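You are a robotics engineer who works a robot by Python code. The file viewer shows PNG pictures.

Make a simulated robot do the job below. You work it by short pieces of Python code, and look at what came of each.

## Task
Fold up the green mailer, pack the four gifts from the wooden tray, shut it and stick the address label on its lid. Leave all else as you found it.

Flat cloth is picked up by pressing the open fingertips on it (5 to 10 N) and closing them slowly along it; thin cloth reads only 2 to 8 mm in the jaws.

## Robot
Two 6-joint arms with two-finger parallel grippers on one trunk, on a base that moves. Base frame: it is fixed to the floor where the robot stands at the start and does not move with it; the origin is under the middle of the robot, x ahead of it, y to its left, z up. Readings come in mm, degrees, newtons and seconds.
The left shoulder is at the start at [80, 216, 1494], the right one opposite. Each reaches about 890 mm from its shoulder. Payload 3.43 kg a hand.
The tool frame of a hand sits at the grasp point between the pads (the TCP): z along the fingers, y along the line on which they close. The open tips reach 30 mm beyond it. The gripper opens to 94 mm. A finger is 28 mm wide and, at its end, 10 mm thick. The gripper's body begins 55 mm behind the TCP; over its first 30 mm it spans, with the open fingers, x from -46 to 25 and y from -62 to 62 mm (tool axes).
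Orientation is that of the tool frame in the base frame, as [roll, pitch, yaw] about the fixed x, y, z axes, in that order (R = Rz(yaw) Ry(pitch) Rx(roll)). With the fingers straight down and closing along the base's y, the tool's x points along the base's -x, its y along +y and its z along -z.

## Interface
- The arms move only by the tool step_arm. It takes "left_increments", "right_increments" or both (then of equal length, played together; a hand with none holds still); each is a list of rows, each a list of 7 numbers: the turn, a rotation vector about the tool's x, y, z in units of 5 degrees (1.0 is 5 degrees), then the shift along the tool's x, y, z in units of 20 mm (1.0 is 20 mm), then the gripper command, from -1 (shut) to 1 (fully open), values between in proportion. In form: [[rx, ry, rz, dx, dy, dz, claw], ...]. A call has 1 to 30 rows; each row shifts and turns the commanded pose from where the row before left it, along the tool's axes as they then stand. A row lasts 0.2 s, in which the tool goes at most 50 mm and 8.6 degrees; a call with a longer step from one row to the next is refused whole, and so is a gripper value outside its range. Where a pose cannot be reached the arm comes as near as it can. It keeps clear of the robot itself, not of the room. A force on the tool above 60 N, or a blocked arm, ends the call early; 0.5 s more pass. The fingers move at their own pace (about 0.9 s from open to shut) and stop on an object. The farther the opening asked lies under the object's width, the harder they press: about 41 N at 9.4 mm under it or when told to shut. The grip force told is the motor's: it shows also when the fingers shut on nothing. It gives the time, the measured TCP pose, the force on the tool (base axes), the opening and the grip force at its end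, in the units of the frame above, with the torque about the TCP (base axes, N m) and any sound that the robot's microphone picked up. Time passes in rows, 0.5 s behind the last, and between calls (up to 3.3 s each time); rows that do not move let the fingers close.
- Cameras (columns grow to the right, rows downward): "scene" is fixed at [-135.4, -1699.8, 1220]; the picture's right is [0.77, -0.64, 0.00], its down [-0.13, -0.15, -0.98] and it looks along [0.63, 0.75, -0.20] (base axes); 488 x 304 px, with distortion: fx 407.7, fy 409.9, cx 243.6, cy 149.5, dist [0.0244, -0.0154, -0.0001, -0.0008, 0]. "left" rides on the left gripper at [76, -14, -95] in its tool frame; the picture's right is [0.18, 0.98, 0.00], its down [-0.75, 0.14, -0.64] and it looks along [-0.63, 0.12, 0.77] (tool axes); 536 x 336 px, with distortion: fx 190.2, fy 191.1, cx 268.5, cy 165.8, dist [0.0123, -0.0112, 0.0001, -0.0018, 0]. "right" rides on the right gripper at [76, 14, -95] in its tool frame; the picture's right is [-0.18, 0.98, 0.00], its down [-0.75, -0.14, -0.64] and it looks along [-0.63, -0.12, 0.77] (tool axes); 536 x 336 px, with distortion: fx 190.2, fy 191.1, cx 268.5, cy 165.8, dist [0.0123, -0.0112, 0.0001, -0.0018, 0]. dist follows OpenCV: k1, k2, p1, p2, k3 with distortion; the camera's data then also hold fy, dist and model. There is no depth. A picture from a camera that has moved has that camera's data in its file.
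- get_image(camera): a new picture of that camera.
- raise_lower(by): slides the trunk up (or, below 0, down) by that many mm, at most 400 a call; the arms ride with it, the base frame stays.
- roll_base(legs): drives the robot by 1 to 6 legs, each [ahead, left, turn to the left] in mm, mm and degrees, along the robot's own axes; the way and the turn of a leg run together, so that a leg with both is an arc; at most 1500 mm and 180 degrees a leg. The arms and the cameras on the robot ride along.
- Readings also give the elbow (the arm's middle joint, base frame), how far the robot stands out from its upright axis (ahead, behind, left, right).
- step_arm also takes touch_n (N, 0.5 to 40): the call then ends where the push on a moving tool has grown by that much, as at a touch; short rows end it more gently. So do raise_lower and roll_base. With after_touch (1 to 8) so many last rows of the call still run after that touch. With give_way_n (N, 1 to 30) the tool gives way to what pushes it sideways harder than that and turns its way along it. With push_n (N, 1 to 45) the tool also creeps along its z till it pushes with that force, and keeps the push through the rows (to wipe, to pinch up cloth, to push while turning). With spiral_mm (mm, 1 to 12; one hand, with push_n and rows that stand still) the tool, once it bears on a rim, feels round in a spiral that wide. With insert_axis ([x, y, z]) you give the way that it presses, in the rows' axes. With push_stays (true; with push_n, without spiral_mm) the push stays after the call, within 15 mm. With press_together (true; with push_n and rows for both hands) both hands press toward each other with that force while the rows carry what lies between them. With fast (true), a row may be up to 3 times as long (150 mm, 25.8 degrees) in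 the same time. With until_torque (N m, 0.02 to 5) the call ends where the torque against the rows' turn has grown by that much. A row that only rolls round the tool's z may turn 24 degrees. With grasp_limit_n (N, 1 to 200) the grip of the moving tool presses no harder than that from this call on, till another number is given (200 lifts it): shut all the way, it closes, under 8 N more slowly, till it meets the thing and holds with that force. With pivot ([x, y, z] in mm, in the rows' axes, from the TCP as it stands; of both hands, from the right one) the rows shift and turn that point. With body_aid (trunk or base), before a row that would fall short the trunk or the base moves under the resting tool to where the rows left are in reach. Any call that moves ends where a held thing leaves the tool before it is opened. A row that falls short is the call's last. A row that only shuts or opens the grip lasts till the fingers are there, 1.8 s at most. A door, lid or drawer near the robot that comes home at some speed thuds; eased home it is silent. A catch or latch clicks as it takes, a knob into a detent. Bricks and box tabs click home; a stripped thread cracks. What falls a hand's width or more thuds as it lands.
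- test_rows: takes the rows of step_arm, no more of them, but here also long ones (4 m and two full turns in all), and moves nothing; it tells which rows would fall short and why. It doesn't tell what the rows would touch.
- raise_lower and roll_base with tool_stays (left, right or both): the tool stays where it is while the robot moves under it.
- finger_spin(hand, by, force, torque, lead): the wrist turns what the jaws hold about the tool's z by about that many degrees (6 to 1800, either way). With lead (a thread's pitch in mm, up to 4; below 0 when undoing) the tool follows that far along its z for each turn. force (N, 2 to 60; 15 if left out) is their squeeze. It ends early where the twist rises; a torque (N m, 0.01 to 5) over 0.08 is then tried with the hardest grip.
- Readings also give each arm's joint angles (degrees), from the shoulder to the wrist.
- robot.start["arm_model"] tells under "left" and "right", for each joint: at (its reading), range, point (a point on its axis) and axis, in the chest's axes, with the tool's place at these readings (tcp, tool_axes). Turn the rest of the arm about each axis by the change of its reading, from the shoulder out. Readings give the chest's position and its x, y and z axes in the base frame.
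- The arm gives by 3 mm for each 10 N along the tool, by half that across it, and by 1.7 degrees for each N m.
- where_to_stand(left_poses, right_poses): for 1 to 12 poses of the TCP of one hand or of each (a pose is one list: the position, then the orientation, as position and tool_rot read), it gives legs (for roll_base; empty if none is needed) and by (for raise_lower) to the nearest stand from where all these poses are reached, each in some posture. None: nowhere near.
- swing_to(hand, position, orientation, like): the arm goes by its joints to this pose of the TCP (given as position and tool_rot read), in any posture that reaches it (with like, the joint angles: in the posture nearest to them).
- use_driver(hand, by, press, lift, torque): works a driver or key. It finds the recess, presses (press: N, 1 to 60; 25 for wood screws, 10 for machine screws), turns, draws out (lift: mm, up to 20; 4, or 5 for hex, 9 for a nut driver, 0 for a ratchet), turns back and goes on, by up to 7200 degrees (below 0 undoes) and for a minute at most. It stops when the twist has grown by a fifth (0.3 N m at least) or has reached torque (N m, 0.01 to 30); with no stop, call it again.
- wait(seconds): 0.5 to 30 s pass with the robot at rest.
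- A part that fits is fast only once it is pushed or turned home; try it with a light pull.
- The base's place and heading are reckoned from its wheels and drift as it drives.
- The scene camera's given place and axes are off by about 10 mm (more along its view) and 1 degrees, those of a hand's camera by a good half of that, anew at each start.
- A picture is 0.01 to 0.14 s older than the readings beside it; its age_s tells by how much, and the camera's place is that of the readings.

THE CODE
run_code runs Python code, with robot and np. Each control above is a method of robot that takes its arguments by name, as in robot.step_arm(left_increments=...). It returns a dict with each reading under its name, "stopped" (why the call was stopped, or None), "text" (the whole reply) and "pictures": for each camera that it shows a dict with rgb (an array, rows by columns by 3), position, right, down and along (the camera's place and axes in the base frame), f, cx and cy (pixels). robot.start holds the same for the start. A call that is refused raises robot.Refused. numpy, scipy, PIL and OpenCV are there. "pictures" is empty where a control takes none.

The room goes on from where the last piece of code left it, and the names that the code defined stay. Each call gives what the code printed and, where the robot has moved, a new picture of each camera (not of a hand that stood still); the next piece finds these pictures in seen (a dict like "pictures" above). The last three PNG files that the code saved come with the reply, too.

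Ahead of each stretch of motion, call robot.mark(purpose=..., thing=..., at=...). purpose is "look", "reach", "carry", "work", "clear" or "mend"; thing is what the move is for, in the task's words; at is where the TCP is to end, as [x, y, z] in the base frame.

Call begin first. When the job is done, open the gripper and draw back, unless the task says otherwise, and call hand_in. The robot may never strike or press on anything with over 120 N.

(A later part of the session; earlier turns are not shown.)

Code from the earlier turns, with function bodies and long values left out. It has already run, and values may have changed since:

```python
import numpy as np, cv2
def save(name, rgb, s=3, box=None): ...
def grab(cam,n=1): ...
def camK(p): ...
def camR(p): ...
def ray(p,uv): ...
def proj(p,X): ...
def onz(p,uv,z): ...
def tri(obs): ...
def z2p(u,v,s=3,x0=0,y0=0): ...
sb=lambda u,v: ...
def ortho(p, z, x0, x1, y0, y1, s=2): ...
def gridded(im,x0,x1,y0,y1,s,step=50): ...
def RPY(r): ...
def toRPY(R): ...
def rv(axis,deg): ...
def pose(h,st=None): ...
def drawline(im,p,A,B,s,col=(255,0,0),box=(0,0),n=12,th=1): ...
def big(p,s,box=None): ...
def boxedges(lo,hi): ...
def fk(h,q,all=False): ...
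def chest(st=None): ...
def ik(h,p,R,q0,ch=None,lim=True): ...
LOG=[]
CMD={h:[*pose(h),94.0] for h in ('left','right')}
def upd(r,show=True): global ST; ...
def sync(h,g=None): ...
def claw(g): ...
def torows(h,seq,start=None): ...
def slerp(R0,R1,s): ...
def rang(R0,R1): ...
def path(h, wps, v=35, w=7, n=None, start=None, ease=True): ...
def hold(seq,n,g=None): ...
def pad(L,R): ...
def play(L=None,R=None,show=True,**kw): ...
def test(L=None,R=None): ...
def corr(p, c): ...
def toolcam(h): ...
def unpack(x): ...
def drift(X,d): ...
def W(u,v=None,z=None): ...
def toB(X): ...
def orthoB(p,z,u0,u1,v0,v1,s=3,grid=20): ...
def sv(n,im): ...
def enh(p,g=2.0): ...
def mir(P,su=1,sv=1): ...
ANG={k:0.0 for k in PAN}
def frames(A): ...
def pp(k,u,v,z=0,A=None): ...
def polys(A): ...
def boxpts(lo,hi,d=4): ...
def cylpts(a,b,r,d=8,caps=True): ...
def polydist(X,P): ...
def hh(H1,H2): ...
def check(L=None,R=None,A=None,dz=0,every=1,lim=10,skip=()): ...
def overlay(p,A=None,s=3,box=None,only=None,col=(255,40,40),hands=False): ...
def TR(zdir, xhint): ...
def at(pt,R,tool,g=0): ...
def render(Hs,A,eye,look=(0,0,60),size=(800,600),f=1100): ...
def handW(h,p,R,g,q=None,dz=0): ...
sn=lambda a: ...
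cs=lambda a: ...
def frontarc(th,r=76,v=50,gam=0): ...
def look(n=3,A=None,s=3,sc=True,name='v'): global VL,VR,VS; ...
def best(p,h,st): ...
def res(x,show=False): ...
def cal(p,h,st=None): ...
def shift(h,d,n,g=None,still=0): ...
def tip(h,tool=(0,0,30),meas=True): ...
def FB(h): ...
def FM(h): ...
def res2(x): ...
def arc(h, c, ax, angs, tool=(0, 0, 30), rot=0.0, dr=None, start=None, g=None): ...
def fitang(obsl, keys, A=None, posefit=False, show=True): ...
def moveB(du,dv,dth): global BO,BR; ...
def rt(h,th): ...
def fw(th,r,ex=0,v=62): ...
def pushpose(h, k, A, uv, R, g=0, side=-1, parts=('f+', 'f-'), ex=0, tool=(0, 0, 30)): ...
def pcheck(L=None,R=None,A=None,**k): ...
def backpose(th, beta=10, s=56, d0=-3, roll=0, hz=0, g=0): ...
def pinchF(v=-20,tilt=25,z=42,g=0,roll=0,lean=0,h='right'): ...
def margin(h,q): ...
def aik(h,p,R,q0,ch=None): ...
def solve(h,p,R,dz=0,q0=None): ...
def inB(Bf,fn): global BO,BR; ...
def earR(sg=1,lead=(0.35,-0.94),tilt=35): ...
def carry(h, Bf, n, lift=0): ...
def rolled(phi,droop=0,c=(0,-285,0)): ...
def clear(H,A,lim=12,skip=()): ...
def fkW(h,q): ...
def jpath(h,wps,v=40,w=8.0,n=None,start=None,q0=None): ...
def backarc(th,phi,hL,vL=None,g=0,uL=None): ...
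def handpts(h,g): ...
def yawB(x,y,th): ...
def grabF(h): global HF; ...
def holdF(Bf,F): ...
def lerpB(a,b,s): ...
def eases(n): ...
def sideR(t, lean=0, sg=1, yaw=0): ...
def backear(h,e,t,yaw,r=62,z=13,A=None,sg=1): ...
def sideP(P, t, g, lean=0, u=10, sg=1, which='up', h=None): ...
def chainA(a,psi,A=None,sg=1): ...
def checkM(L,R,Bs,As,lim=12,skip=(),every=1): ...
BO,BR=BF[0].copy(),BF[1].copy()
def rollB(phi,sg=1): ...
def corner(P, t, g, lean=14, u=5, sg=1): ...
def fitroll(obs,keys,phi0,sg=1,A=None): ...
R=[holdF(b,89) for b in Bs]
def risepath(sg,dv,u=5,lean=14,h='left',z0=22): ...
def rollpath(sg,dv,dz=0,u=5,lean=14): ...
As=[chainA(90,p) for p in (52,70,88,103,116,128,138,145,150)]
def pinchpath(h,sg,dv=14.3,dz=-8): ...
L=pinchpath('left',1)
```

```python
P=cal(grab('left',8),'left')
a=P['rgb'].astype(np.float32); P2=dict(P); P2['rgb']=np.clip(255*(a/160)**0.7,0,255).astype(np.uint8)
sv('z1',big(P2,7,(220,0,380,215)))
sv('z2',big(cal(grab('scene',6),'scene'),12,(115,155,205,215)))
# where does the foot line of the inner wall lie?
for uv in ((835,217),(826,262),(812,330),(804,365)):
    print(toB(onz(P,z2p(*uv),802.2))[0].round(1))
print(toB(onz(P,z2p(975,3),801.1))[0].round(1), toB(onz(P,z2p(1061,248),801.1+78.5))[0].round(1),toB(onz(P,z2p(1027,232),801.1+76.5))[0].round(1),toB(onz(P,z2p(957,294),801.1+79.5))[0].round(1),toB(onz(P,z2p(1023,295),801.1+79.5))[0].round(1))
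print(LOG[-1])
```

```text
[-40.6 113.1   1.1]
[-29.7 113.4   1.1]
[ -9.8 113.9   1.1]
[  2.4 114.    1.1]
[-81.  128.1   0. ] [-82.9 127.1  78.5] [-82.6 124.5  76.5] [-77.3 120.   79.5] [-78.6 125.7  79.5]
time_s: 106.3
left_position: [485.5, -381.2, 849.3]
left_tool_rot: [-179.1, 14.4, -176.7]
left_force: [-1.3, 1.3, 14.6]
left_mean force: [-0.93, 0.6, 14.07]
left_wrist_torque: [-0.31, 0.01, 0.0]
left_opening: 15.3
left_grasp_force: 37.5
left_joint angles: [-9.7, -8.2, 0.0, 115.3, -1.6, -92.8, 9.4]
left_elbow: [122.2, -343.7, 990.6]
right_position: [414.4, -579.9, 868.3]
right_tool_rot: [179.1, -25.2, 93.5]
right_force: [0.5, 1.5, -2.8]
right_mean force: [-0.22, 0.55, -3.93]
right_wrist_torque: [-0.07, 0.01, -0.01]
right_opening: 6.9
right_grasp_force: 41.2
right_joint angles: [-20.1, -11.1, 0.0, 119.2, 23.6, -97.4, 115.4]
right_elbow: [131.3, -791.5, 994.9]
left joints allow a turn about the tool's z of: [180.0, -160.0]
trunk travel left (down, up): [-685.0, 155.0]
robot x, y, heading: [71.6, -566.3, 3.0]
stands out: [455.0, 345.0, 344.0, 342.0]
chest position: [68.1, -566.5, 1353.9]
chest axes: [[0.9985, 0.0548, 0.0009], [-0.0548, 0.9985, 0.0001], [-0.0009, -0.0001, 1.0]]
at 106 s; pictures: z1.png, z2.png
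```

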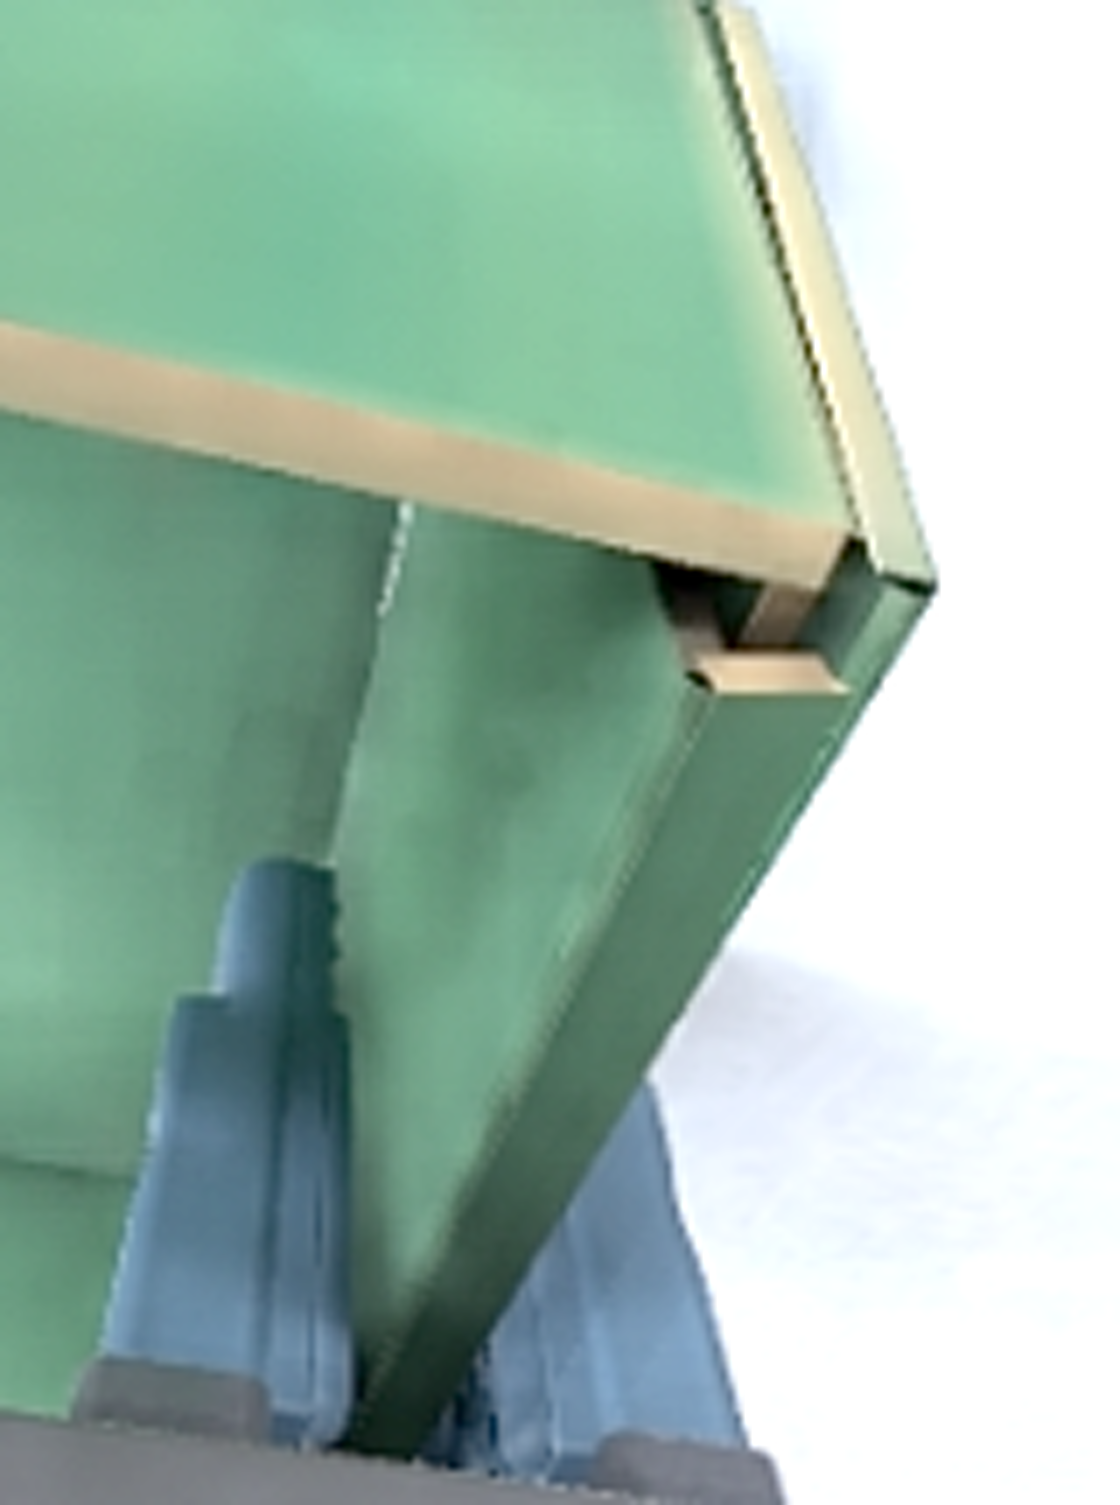

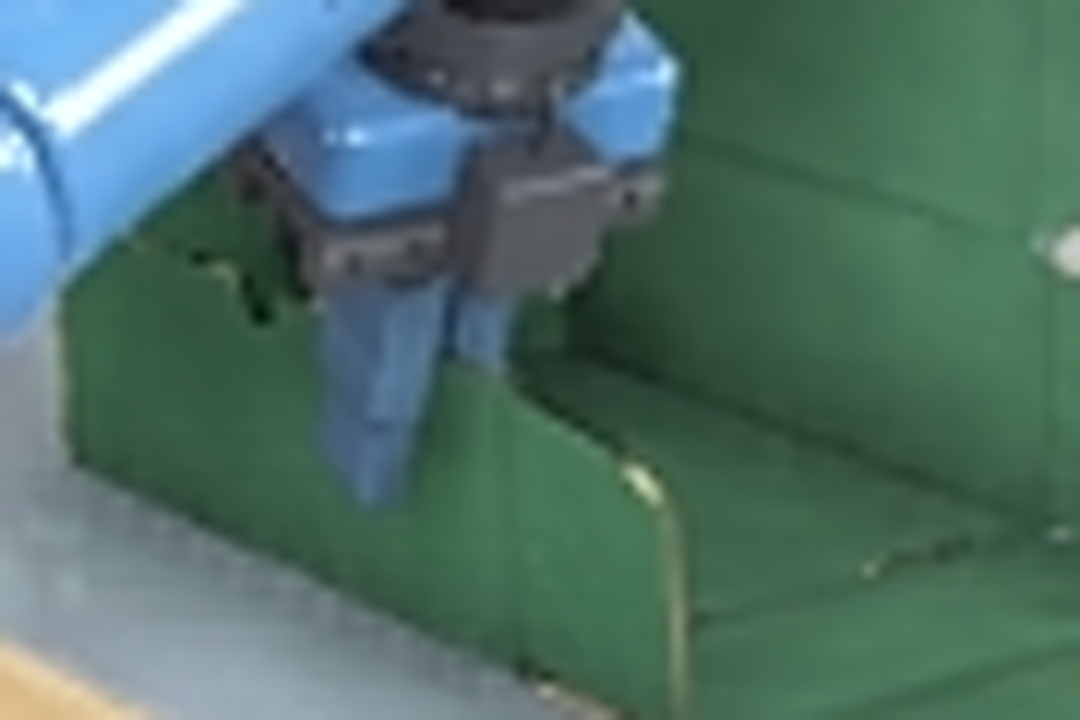

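```python
L=shift('left',(0,0.5,7),4,still=2)
r=play(L)
print(r['text'].split('\n')[0:9], FM('left'),FM('right'))
print(tip('left'))
P=cal(grab('left',6),'left'); a=P['rgb'].astype(np.float32); P2=dict(P); P2['rgb']=np.clip(255*(a/160)**0.7,0,255).astype(np.uint8)
sv('z1',big(P2,5,(220,0,380,215)))
```

```text
t 108.0 stopped: None | left joints allow a turn about the tool's z of: [180.0, -160.0] | chest z 1354.1
  left [484.2, -378.9, 849.9] [-179.8, 14.1, -176.8] F [0.7, 1.9, 0.2] T [-0.2, 0.09, -0.04] open 13.3 40.5 q [-9.9, -8.2, 0.0, 115.6, -2.2, -93.5, 9.6]
  right [415.6, -579.5, 869.1] [179.3, -25.4, 93.3] F [-0.7, -2.5, -1.8] T [0.1, 0.06, -0.01] open 6.9 41.2 q [-19.9, -11.1, 0.0, 119.3, 23.8, -97.7, 115.3]
    left meas-cmd [-2.6  2.6 -0.8] 0.27
['time_s: 108.0', 'left_position: [484.2, -378.9, 849.9]', 'left_tool_rot: [-179.8, 14.1, -176.8]', 'left_force: [0.7, 1.9, 0.2]', 'left_mean force: [1.1, 2.39, 0.4]', 'left_wrist_torque: [-0.2, 0.09, -0.04]', 'left_opening: 13.3', 'left_grasp_force: 40.5', 'left_joint angles: [-9.9, -8.2, 0.0, 115.6, -2.2, -93.5, 9.6]'] [1.22 2.33 0.4 ] [-1.24 -2.2  -1.21]
[  2.62 123.91  19.7 ]
at 108 s; pictures: scene, z1.png
```

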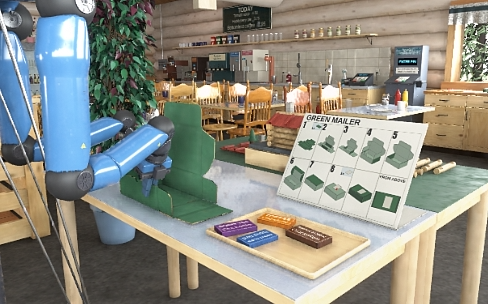

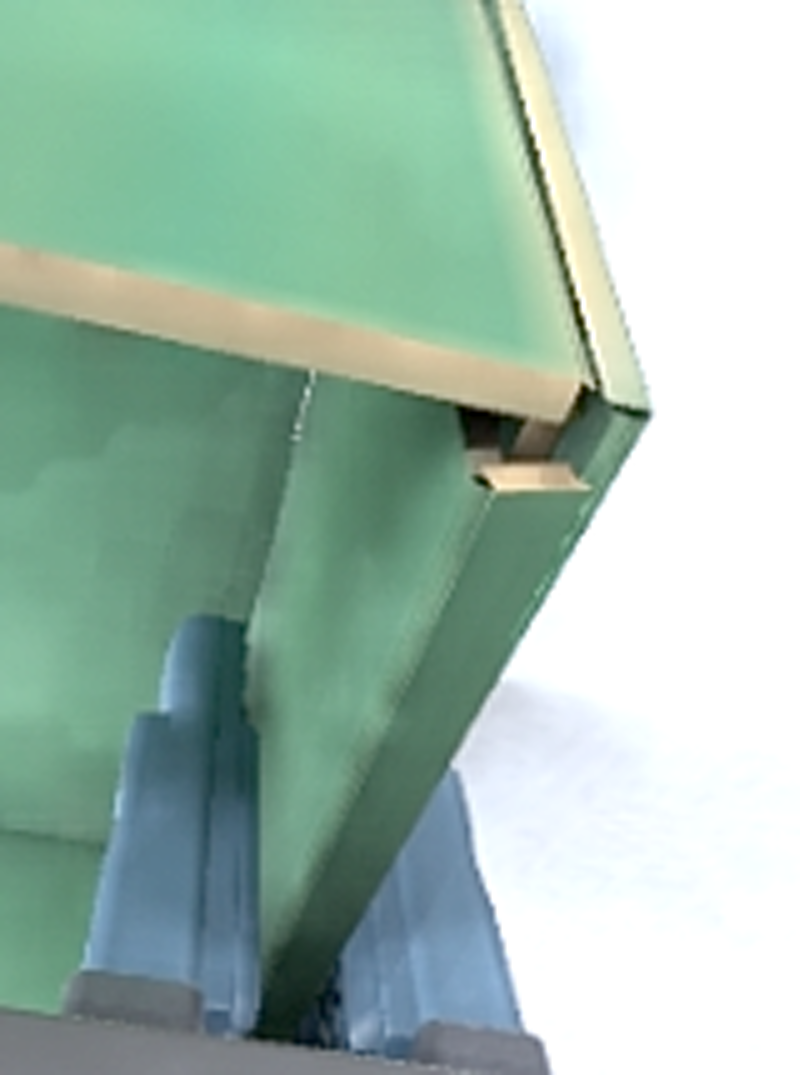

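```python
Z=lambda u,v:z2p(u,v,5,220,0)
for uv in ((314,372),(297,437),(270,550),(256,600)):
    print(toB(onz(P,Z(*uv),802.2))[0].round(1))
for nm,uv,z in (('outer base',(525,3),0),('outer top',(651,413),78.5),('F corner',(585,384),76.5),('strip in',(491,489),79.5),('strip out',(589,489),79.5)): print(nm,toB(onz(P,Z(*uv),801.1+z))[0].round(1))
sv('z2',orthoB(P2,1.1,-60,40,90,140,s=10,grid=10))
```

```text
[-41.2 117.9   1.1]
[-31.5 117.9   1.1]
[-11.8 118.1   1.1]
[ -1.4 117.9   1.1]
outer base [-82.5 129.8   0. ]
outer top [-83.2 127.6  78.5]
F corner [-82.9 124.3  76.5]
strip in [-77.7 120.9  79.5]
strip out [-78.9 126.1  79.5]
at 108 s; pictures: z2.png
```

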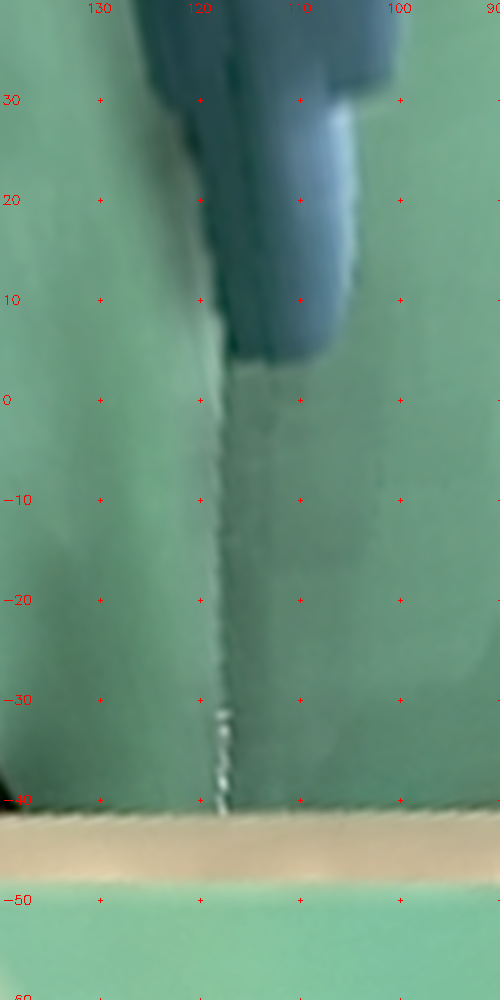

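```python
L=hold(arc('left',(5,124,79),(1,0,0),[1,2,3,4,5],rot=1.0),2)
r=play(L)
print(r['text'].split('\n')[0:2], FM('left'),FM('right'))
print(tip('left'))
def zl(h='left',box=(220,0,380,215),s=5):
    global P,P2
    P=cal(grab(h,6),h); a=P['rgb'].astype(np.float32); P2=dict(P); P2['rgb']=np.clip(255*(a/160)**0.7,0,255).astype(np.uint8)
    sv('z1',big(P2,s,box))
zl(); sv('z2',orthoB(P2,1.1,-100,40,90,140,s=8,grid=10))
```

```text
t 109.7 stopped: None | left joints allow a turn about the tool's z of: [180.0, -160.0] | chest z 1354.1
  left [487.2, -377.8, 852.4] [177.3, 14.3, -177.9] F [-0.7, 0.2, 2.3] T [-1.31, -0.31, -0.12] open 13.1 41.3 q [-11.4, -7.9, 0.0, 115.6, -5.1, -94.1, 9.7]
  right [416.9, -579.2, 869.6] [179.1, -25.3, 93.3] F [1.8, 0.3, -1.6] T [0.48, 0.06, -0.04] open 6.8 40.9 q [-20.2, -11.2, 0.0, 119.4, 23.6, -97.4, 115.6]
    left meas-cmd [0.6 1.1 1.8] 2.42
['time_s: 109.7', 'left_position: [487.2, -377.8, 852.4]'] [-1.26  0.35  3.15] [ 0.98 -0.14 -1.26]
[  5.79 126.23  22.26]
at 110 s; pictures: scene, z1.png, z2.png
```

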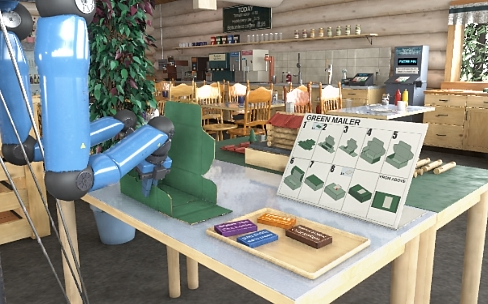

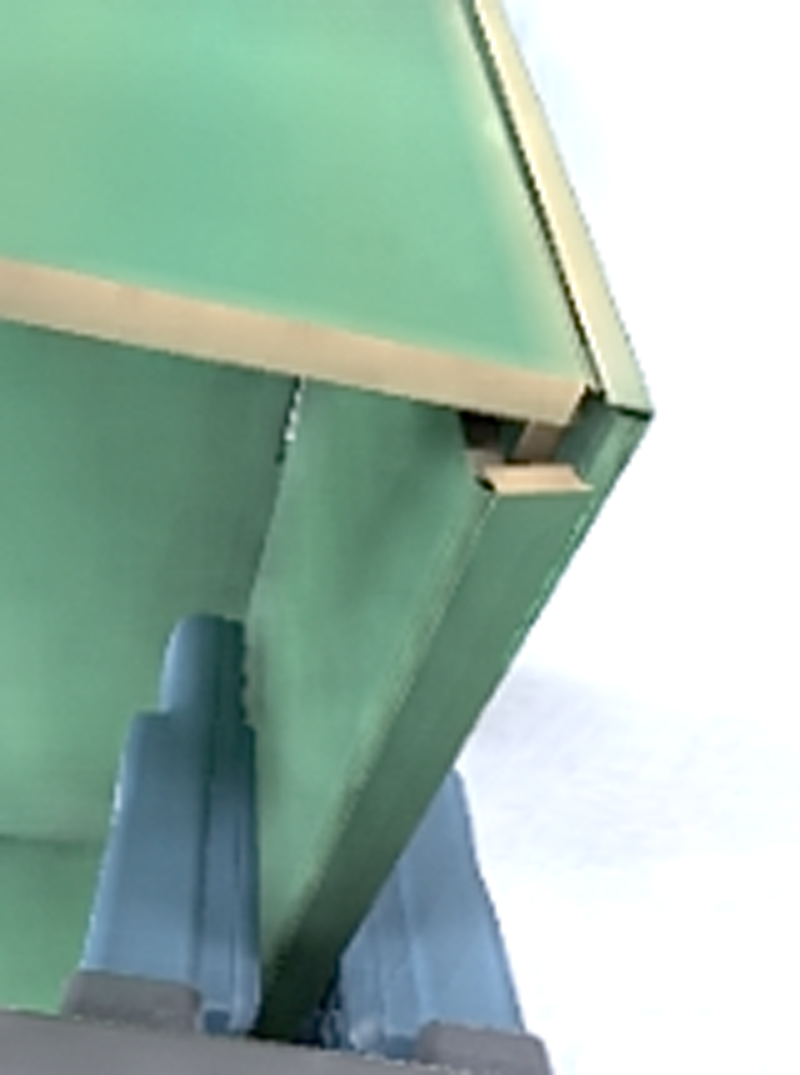

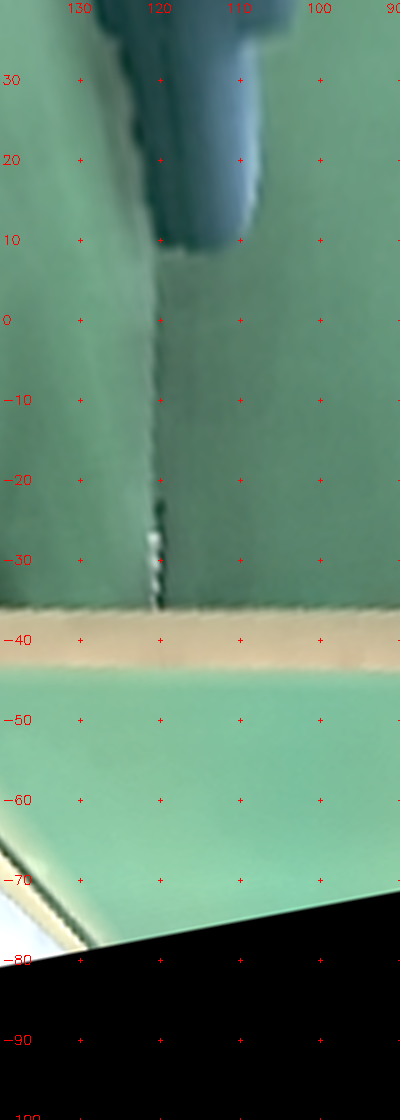

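```python
print(r.keys()); print(LOG[-1])
print([l for t in LOG if t for l in t.split('\n') if 'sound' in l.lower() or 'click' in l.lower() or 'hear' in l.lower()])
zl(box=(255,60,305,130),s=16)
Pr=cal(grab('right',6),'right'); sv('z2',big(Pr,8,(285,150,445,215)))
```

```text
dict_keys(['stopped', 'text', 'time_s', 'left_position', 'left_tool_rot', 'left_force', 'left_mean force', 'left_wrist_torque', 'left_opening', 'left_grasp_force', 'left_joint angles', 'left_elbow', 'right_position', 'right_tool_rot', 'right_force', 'right_mean force', 'right_wrist_torque', 'right_opening', 'right_grasp_force', 'right_joint angles', 'right_elbow', "left joints allow a turn about the tool's z of", 'trunk travel left (down, up)', 'robot x, y, heading', 'stands out', 'chest position', 'chest axes', 'pictures'])
time_s: 109.7
left_position: [487.2, -377.8, 852.4]
left_tool_rot: [177.3, 14.3, -177.9]
left_force: [-0.7, 0.2, 2.3]
left_mean force: [-1.28, 0.28, 3.15]
left_wrist_torque: [-1.31, -0.31, -0.12]
left_opening: 13.1
left_grasp_force: 41.3
left_joint angles: [-11.4, -7.9, 0.0, 115.6, -5.1, -94.1, 9.7]
left_elbow: [123.6, -344.3, 989.2]
right_position: [416.9, -579.2, 869.6]
right_tool_rot: [179.1, -25.3, 93.3]
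right_force: [1.8, 0.3, -1.6]
right_mean force: [0.99, -0.09, -1.26]
right_wrist_torque: [0.48, 0.06, -0.04]
right_opening: 6.8
right_grasp_force: 40.9
right_joint angles: [-20.2, -11.2, 0.0, 119.4, 23.6, -97.4, 115.6]
right_elbow: [131.3, -791.5, 994.9]
left joints allow a turn about the tool's z of: [180.0, -160.0]
trunk travel left (down, up): [-685.0, 155.0]
robot x, y, heading: [71.6, -566.5, 3.0]
stands out: [455.0, 345.0, 344.0, 342.0]
chest position: [69.3, -565.5, 1354.1]
chest axes: [[0.9985, 0.0545, 0.0], [-0.0545, 0.9985, -0.0001], [0.0, 0.0001, 1.0]]
[]
at 110 s; pictures: z1.png, z2.png
```

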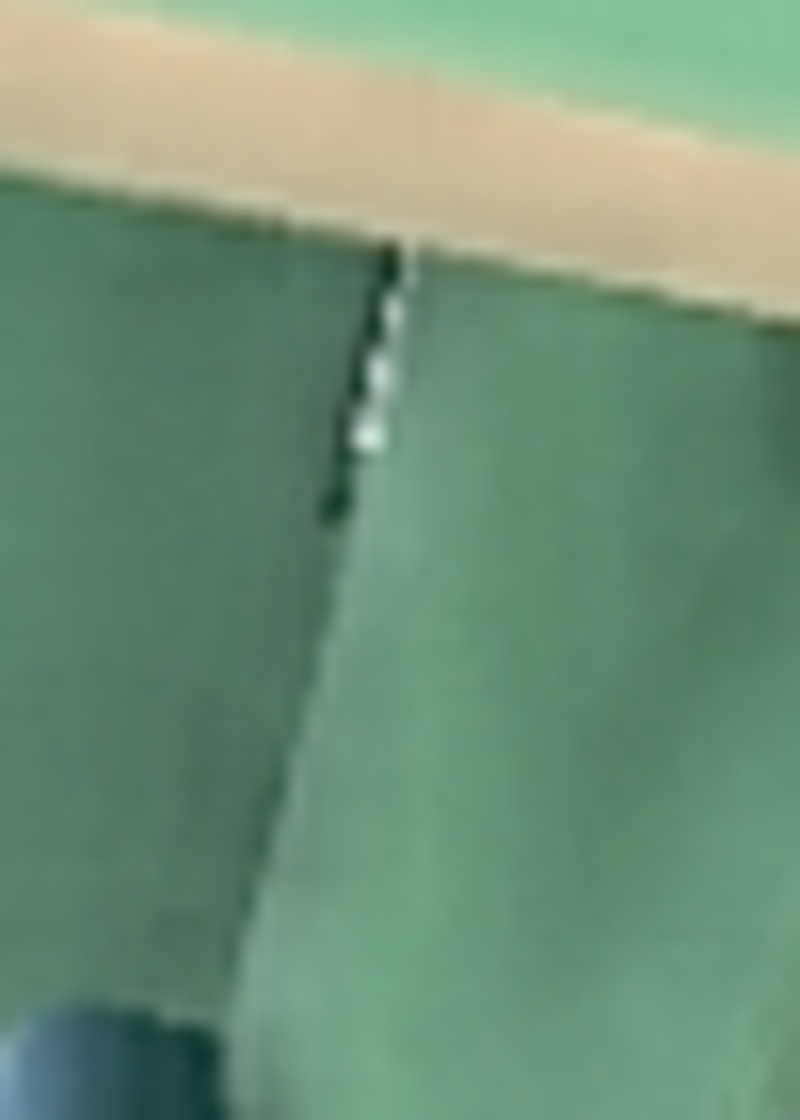

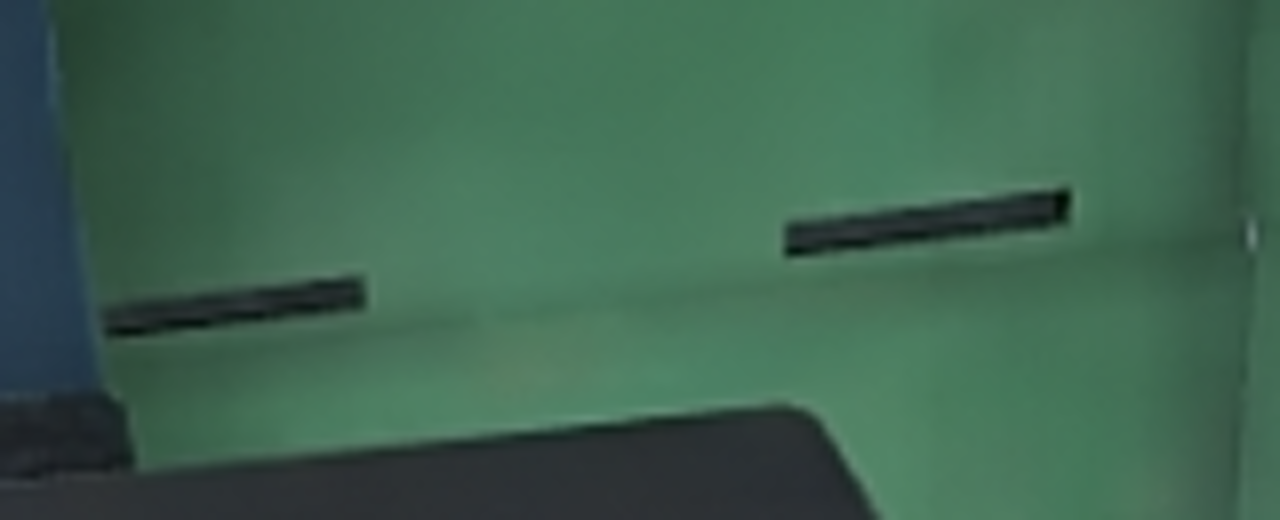

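```python
a=arc('left',(5,124,79),(1,0,0),[-.4,-.8,-1,-1,-1],rot=1.0)
L=hold([(p+[0,0,-z],R,g) for (p,R,g),z in zip(a,[0,1.5,3.5,5.5,7.5])],2)
r=play(L,grasp_limit_n=12)
print(FM('left'),FM('right'),tip('left'))
zl(); sv('z2',big(P2,16,(255,60,305,130)))
```

```text
t 111.5 stopped: None | left joints allow a turn about the tool's z of: [180.0, -160.0] / heard: click, click | chest z 1353.8
  left [485.0, -378.9, 848.1] [176.4, 14.4, -178.1] F [-0.3, 1.0, 11.5] T [-0.44, 0.0, -0.01] open 15.0 12.3 q [-11.9, -8.0, 0.0, 114.9, -6.1, -93.3, 10.1]
  right [414.2, -577.9, 868.5] [179.1, -24.5, 93.2] F [1.4, 1.4, -4.7] T [0.01, 0.02, -0.09] open 6.8 40.9 q [-20.8, -11.1, 0.0, 119.3, 22.7, -97.6, 116.0]
    left meas-cmd [-1.7  0.5  5. ] 0.71
[-0.31  1.57 13.26] [ 1.09  0.48 -3.53] [  3.59 125.69  18.  ]
at 112 s; pictures: scene, left, z1.png, z2.png
```

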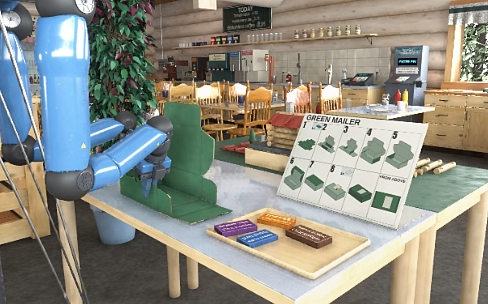

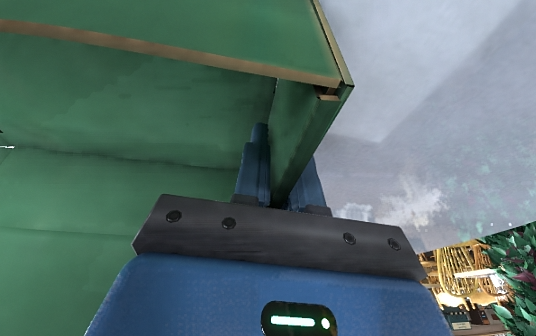

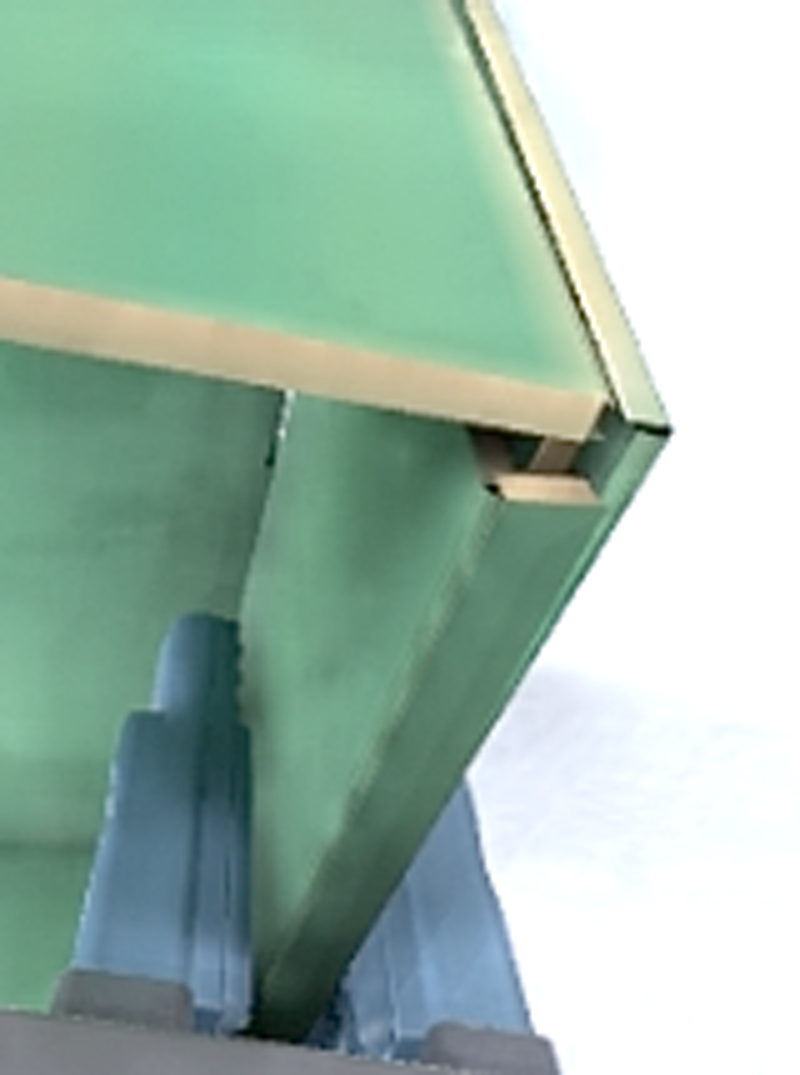

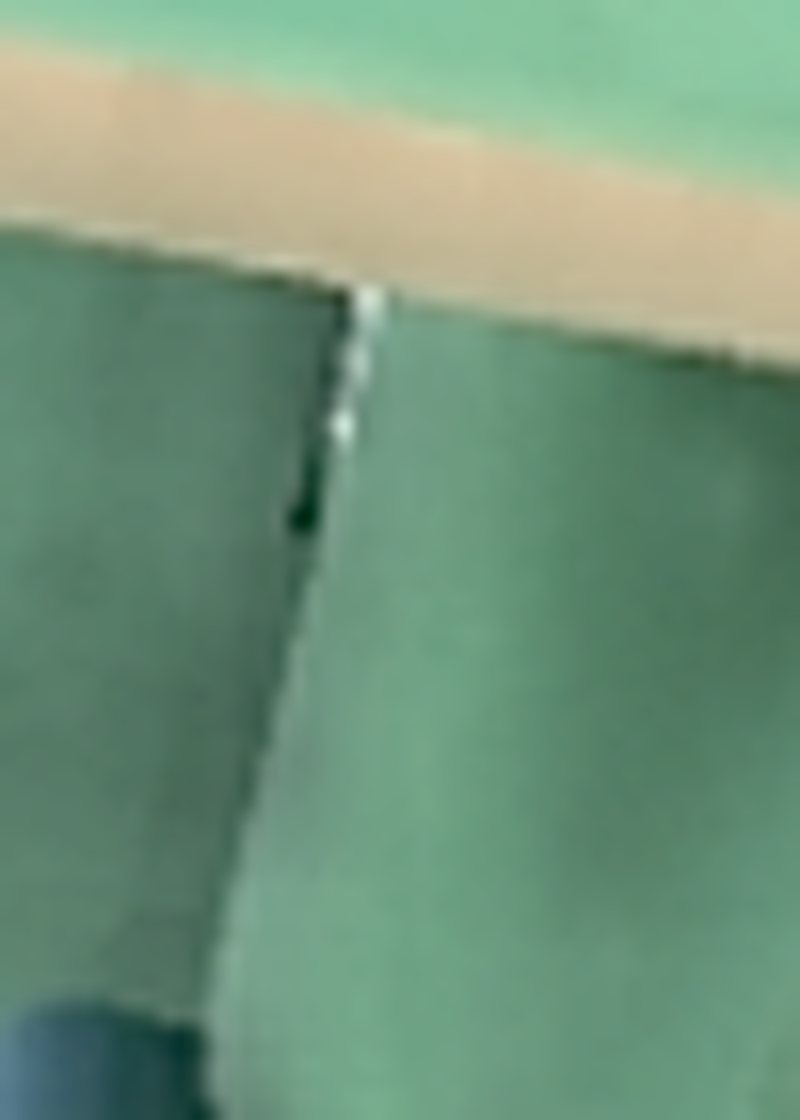

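```python
ANG.update(Lo=90,Ls=90,Li=90)
tg=at((5,122,19),sideR(0,14,1),(0,0,30),0)
a=path('left',[(tg[0],tg[1],None)],n=3,ease=False)
L=[(a[0][0],a[0][1],21),(a[1][0],a[1][1],21),(a[2][0],a[2][1],21),(a[2][0],a[2][1],0)]
# keep the pose while the jaws start to open
L=[(CMD['left'][0]+[0,0,2],CMD['left'][1],21)]+L
robot.mark(purpose='work',thing='hold the green mailer by its left wall',at=[float(x) for x in L[-1][0]])
r=play(hold(L,1),grasp_limit_n=200)
print(FB('left'),FB('right'),tip('left'))
zl(); sv('z2',big(P2,16,(255,60,305,130)))
```

```text
t 113.5 stopped: None | left joints allow a turn about the tool's z of: [180.0, -160.0] / heard: click, click | chest z 1352.8
  left [486.2, -378.7, 849.6] [179.8, 13.9, -177.0] F [0.4, 2.7, 0.1] T [0.04, -0.04, -0.01] open 12.9 40.5 q [-10.1, -8.0, 0.0, 115.2, -2.6, -93.4, 9.6]
  right [416.0, -579.3, 870.2] [179.3, -24.9, 93.2] F [-0.4, -1.8, 0.0] T [-0.12, -0.02, -0.07] open 6.8 40.6 q [-20.3, -11.0, 0.0, 119.5, 23.2, -97.9, 115.8]
    left meas-cmd [-0.5  2.1  0.4] 0.22
[0.54 2.68 0.1 ] [-0.49 -1.78  0.  ] [  4.53 124.19  19.38]
at 114 s; pictures: scene, left, z1.png, z2.png
```

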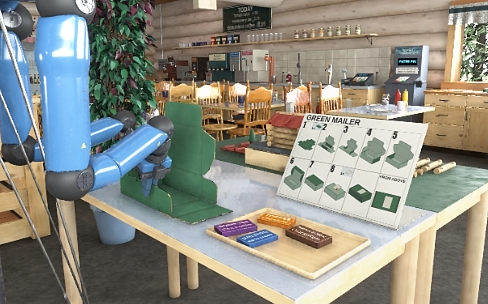

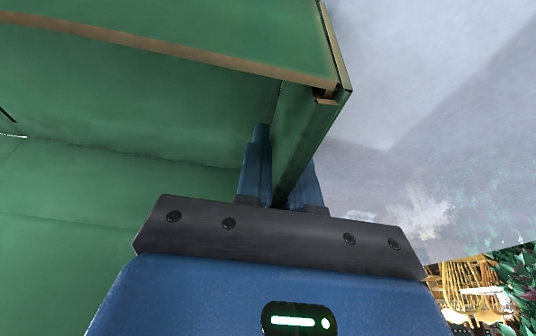

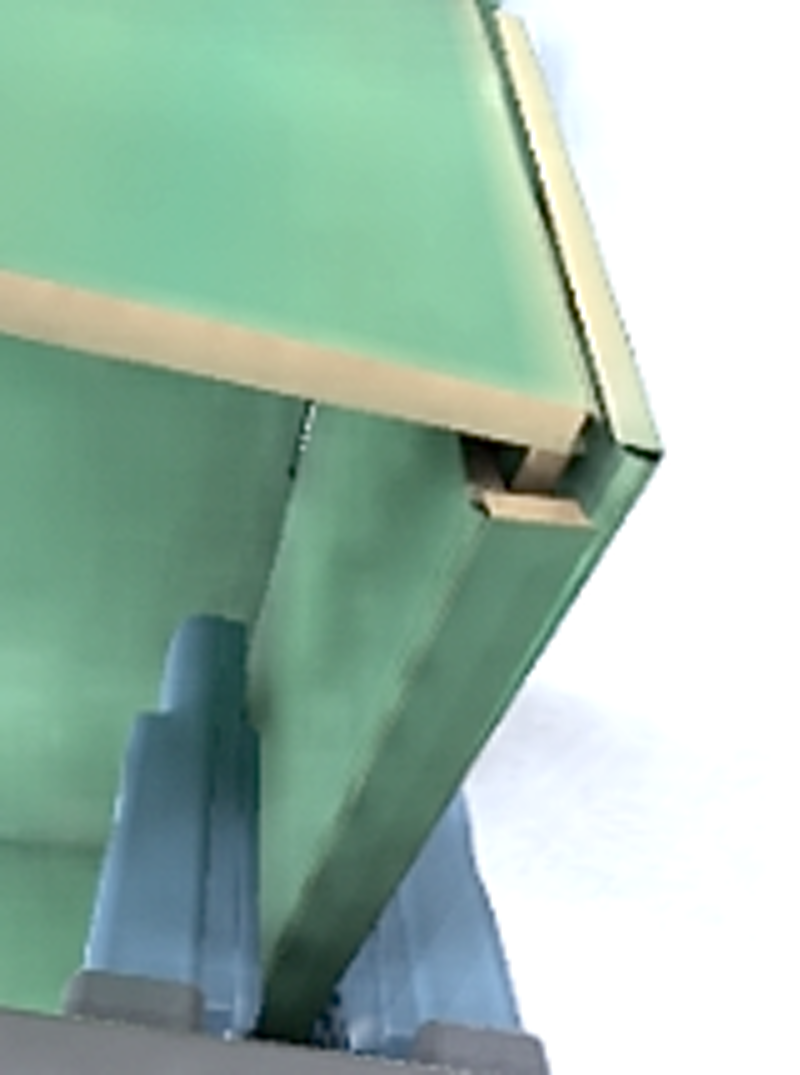

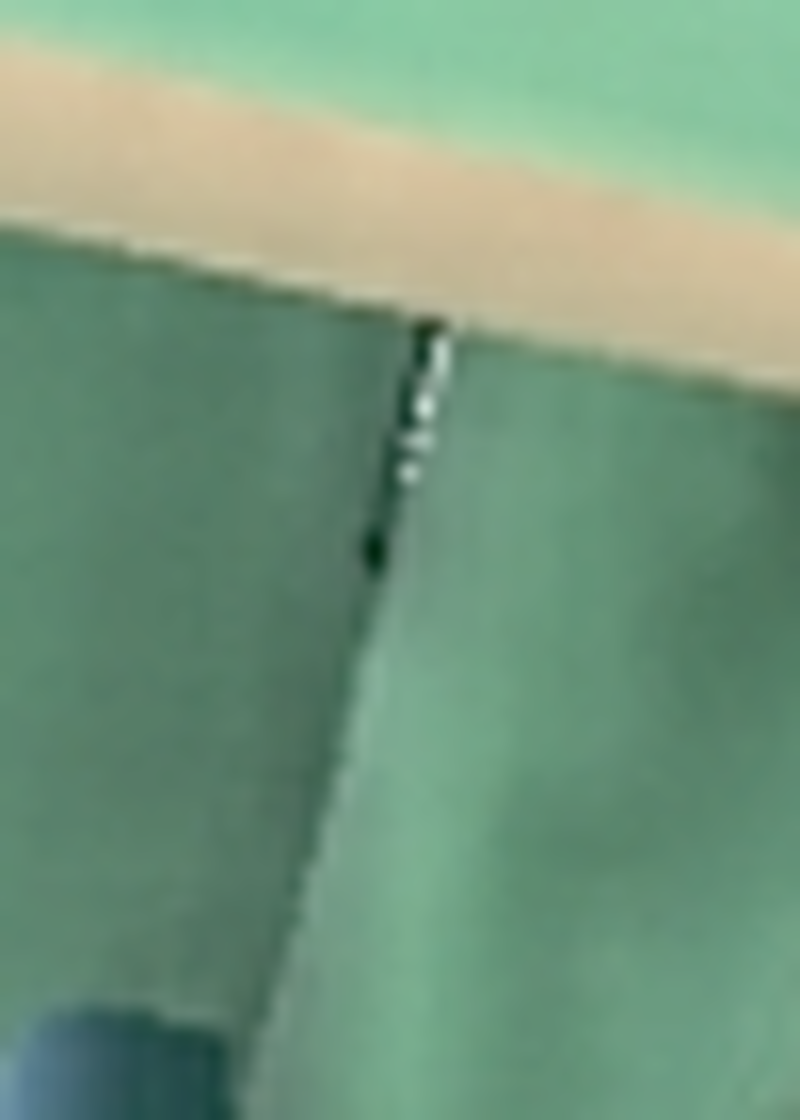

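```python
def frontear(h,e,t,spin,r=62,z=13.5,A=None,sg=-1,lean=0):
    k='eFL' if sg>0 else 'eFR'; A={**(A or ANG),k:e}
    R=sideR(t,lean,sg)@rv((0,0,1),spin)
    return pushpose(h,k,A,(-80.5-z,sg*(122.5+r)),R,0),A
print((BR.T@sideR(25,0,-1)@rv((0,0,1),90)).round(2),(BR.T@CMD['right'][1]).round(2))
VR=cal(grab('right',3),'right')
ob=[(VR,'eBR',(139.5,-199),z2p(1492,872)),(VR,'eBR',(151.5,-175),z2p(1565,828))]
sv('vr',overlay(VR,ANG,3))
```

```text
[[-0.    1.    0.  ]
 [ 0.91  0.    0.42]
 [ 0.42  0.   -0.91]] [[-0.01  1.    0.02]
 [ 0.91  0.    0.42]
 [ 0.42  0.02 -0.91]]
at 114 s; pictures: vr.png
```

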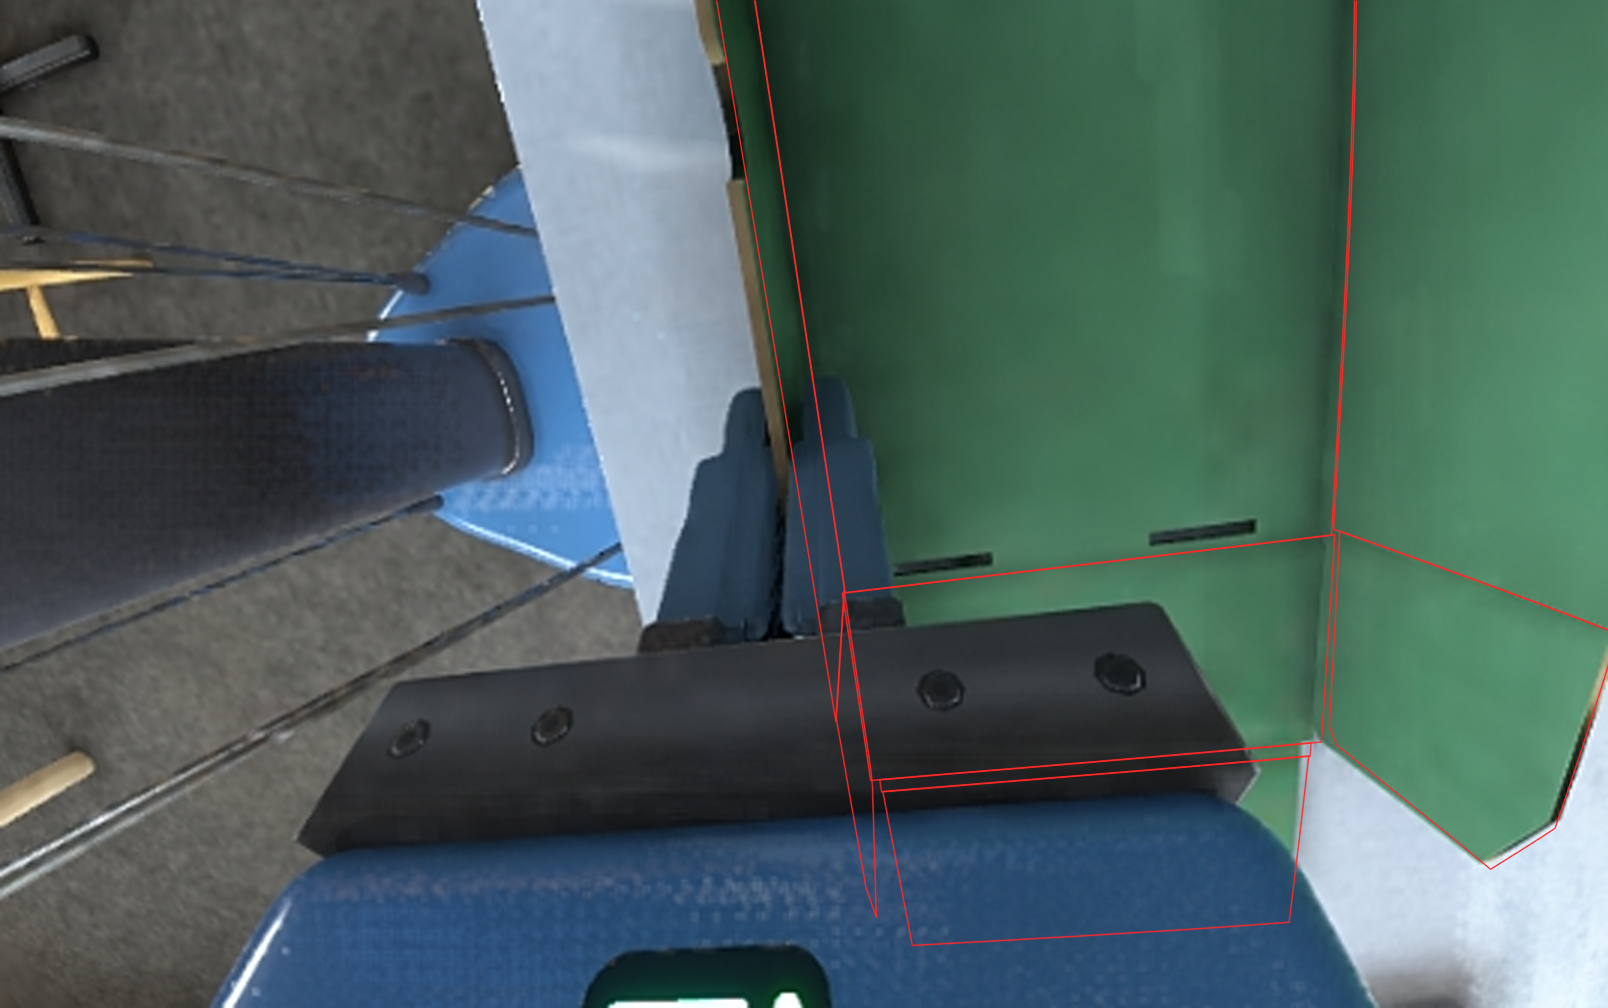

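```python
moveB(-1,0.5,0); ANG['F']=89.5
st,_=frontear('right',-8,38,75)
p0,R0_,_=CMD['right']
Rw=[slerp(R0_,st[1],f) for f in (0.15,0.45,0.75)]
wps=[at((-82,-105,80),Rw[0],(0,0,30),22),at((-88,-155,88),Rw[1],(0,0,30),14),at((-106,-180,68),Rw[2],(0,0,30),0),st]
R=[(p0,R0_,22)]+path('right',wps,v=30,start=(p0,R0_,22))
L=shift('left',(0,0,-3),3)
check(L,R,lim=10,skip=('Lo','Li','eFL','eBL'))
es=[0,9,19,29,39,49,59,69,79,89,99,109,119,128,134,138]
S=[frontear('right',e,np.interp(e,[-8,60],[38,45]),np.interp(e,[-8,120],[75,0]),A={**ANG,'F':np.interp(e,[0,45,90,138],[90,91,90,89])},z=14.5) for e in es]
old=CMD['right']; CMD['right']=list(st); check(None,[s[0] for s in S],[s[1] for s in S],lim=10,skip=('Lo','Li','eFL','eBL'),every=2); CMD['right']=old
print(robot.test_rows(right_increments=torows('right',R+[s[0] for s in S]))['text'], len(R))
```

```text
0  l q[-10, -8, 115, -2, -93, 10] {} r q[-20, -11, 119, 23, -97, 115] {'f+:F': 9.7, 'f-:F': 9.7} hh 108.4
1  l q[-10, -8, 115, -2, -93, 10] {} r q[-18, -12, 121, 24, -100, 113] {'f+:F': 9.4, 'f-:F': 9.8} hh 118.9
2  l q[-10, -8, 115, -2, -93, 10] {} r q[-12, -12, 125, 26, -104, 109] {'f+:F': 8.9, 'f-:F': 10.0} hh 138.9
3  l q[-10, -8, 115, -2, -93, 10] {} r q[-6, -13, 127, 29, -108, 104] {'f+:F': 7.5, 'f+:eFR': 7.5} hh 167.2
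4  l q[-10, -8, 115, -2, -93, 10] {} r q[2, -13, 128, 33, -111, 95] {'f+:eFR': 7.3} hh 201.7
5  l q[-10, -8, 115, -2, -93, 10] {} r q[9, -15, 127, 36, -112, 85] {'f+:eFR': 0.7} hh 233.1
6  l q[-10, -8, 115, -2, -93, 10] {} r q[14, -17, 123, 37, -111, 76] {} hh 252.8
7  l q[-10, -8, 115, -2, -93, 10] {} r q[16, -17, 117, 38, -107, 70] {'f+:eFR': 9.1} hh 258.5
8  l q[-10, -8, 115, -2, -93, 10] {} r q[16, -17, 114, 38, -106, 67] {'f+:eFR': 9.8, 'f+:table': 6.0, 'f-:table': 4.4} hh 261.8
0  l q {} r q[17, -15, 113, 39, -106, 62] {'f+:eFR': -0.0, 'f+:Ro': 7.3, 'f+:table': 7.3, 'f-:table': 5.2} hh 263.3
2  l q {} r q[17, -11, 108, 41, -106, 51] {'f+:eFR': -0.0, 'f+:Ro': 5.5, 'f+:table': 7.7, 'f-:eFR': 9.4, 'f-:Ro': 2.2, 'f-:Ri': 8.5, 'f-:table': 4.4} hh 261.0
4  l q {} r q[16, -8, 104, 43, -105, 40] {'f+:eFR': 0.0, 'f+:Ro': 5.9, 'f+:table': 8.1, 'f-:eFR': 8.8, 'f-:Ro': 1.3, 'f-:table': 3.5} hh 252.8
6  l q {} r q[13, -5, 101, 45, -103, 30] {'f+:eFR': 0.0, 'f+:Ro': 7.0, 'f+:table': 9.2, 'f-:eFR': 7.9, 'f-:Ro': 1.3, 'f-:table': 3.5} hh 238.4
8  l q {} r q[9, -4, 100, 45, -100, 21] {'f+:eFR': -0.0, 'f+:Ro': 9.1, 'f-:eFR': 7.1, 'f-:Ro': 2.7, 'f-:table': 4.9} hh 221.6
10  l q {} r q[6, -4, 99, 45, -98, 12] {'f+:eFR': 0.0, 'f-:floor': 9.3, 'f-:eFR': 6.5, 'f-:Ro': 4.6, 'f-:table': 6.8} hh 205.1
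12  l q {} r q[3, -5, 100, 45, -96, 3] {'f+:eFR': -0.0, 'f-:floor': 6.9, 'f-:eFR': 6.1, 'f-:table': 9.1} hh 188.9
14  l q {} r q[0, -5, 101, 45, -94, 4] {'f+:eFR': -0.0, 'f-:floor': 7.2, 'f-:eFR': 5.0, 'f-:table': 9.4} hh 176.1
15  l q {} r q[0, -6, 101, 45, -94, 4] {'f+:eFR': 0.0, 'f-:floor': 7.3, 'f-:eFR': 4.6, 'f-:table': 9.5} hh 172.8
every row is in reach 9
at 114 s; pictures: scene
```

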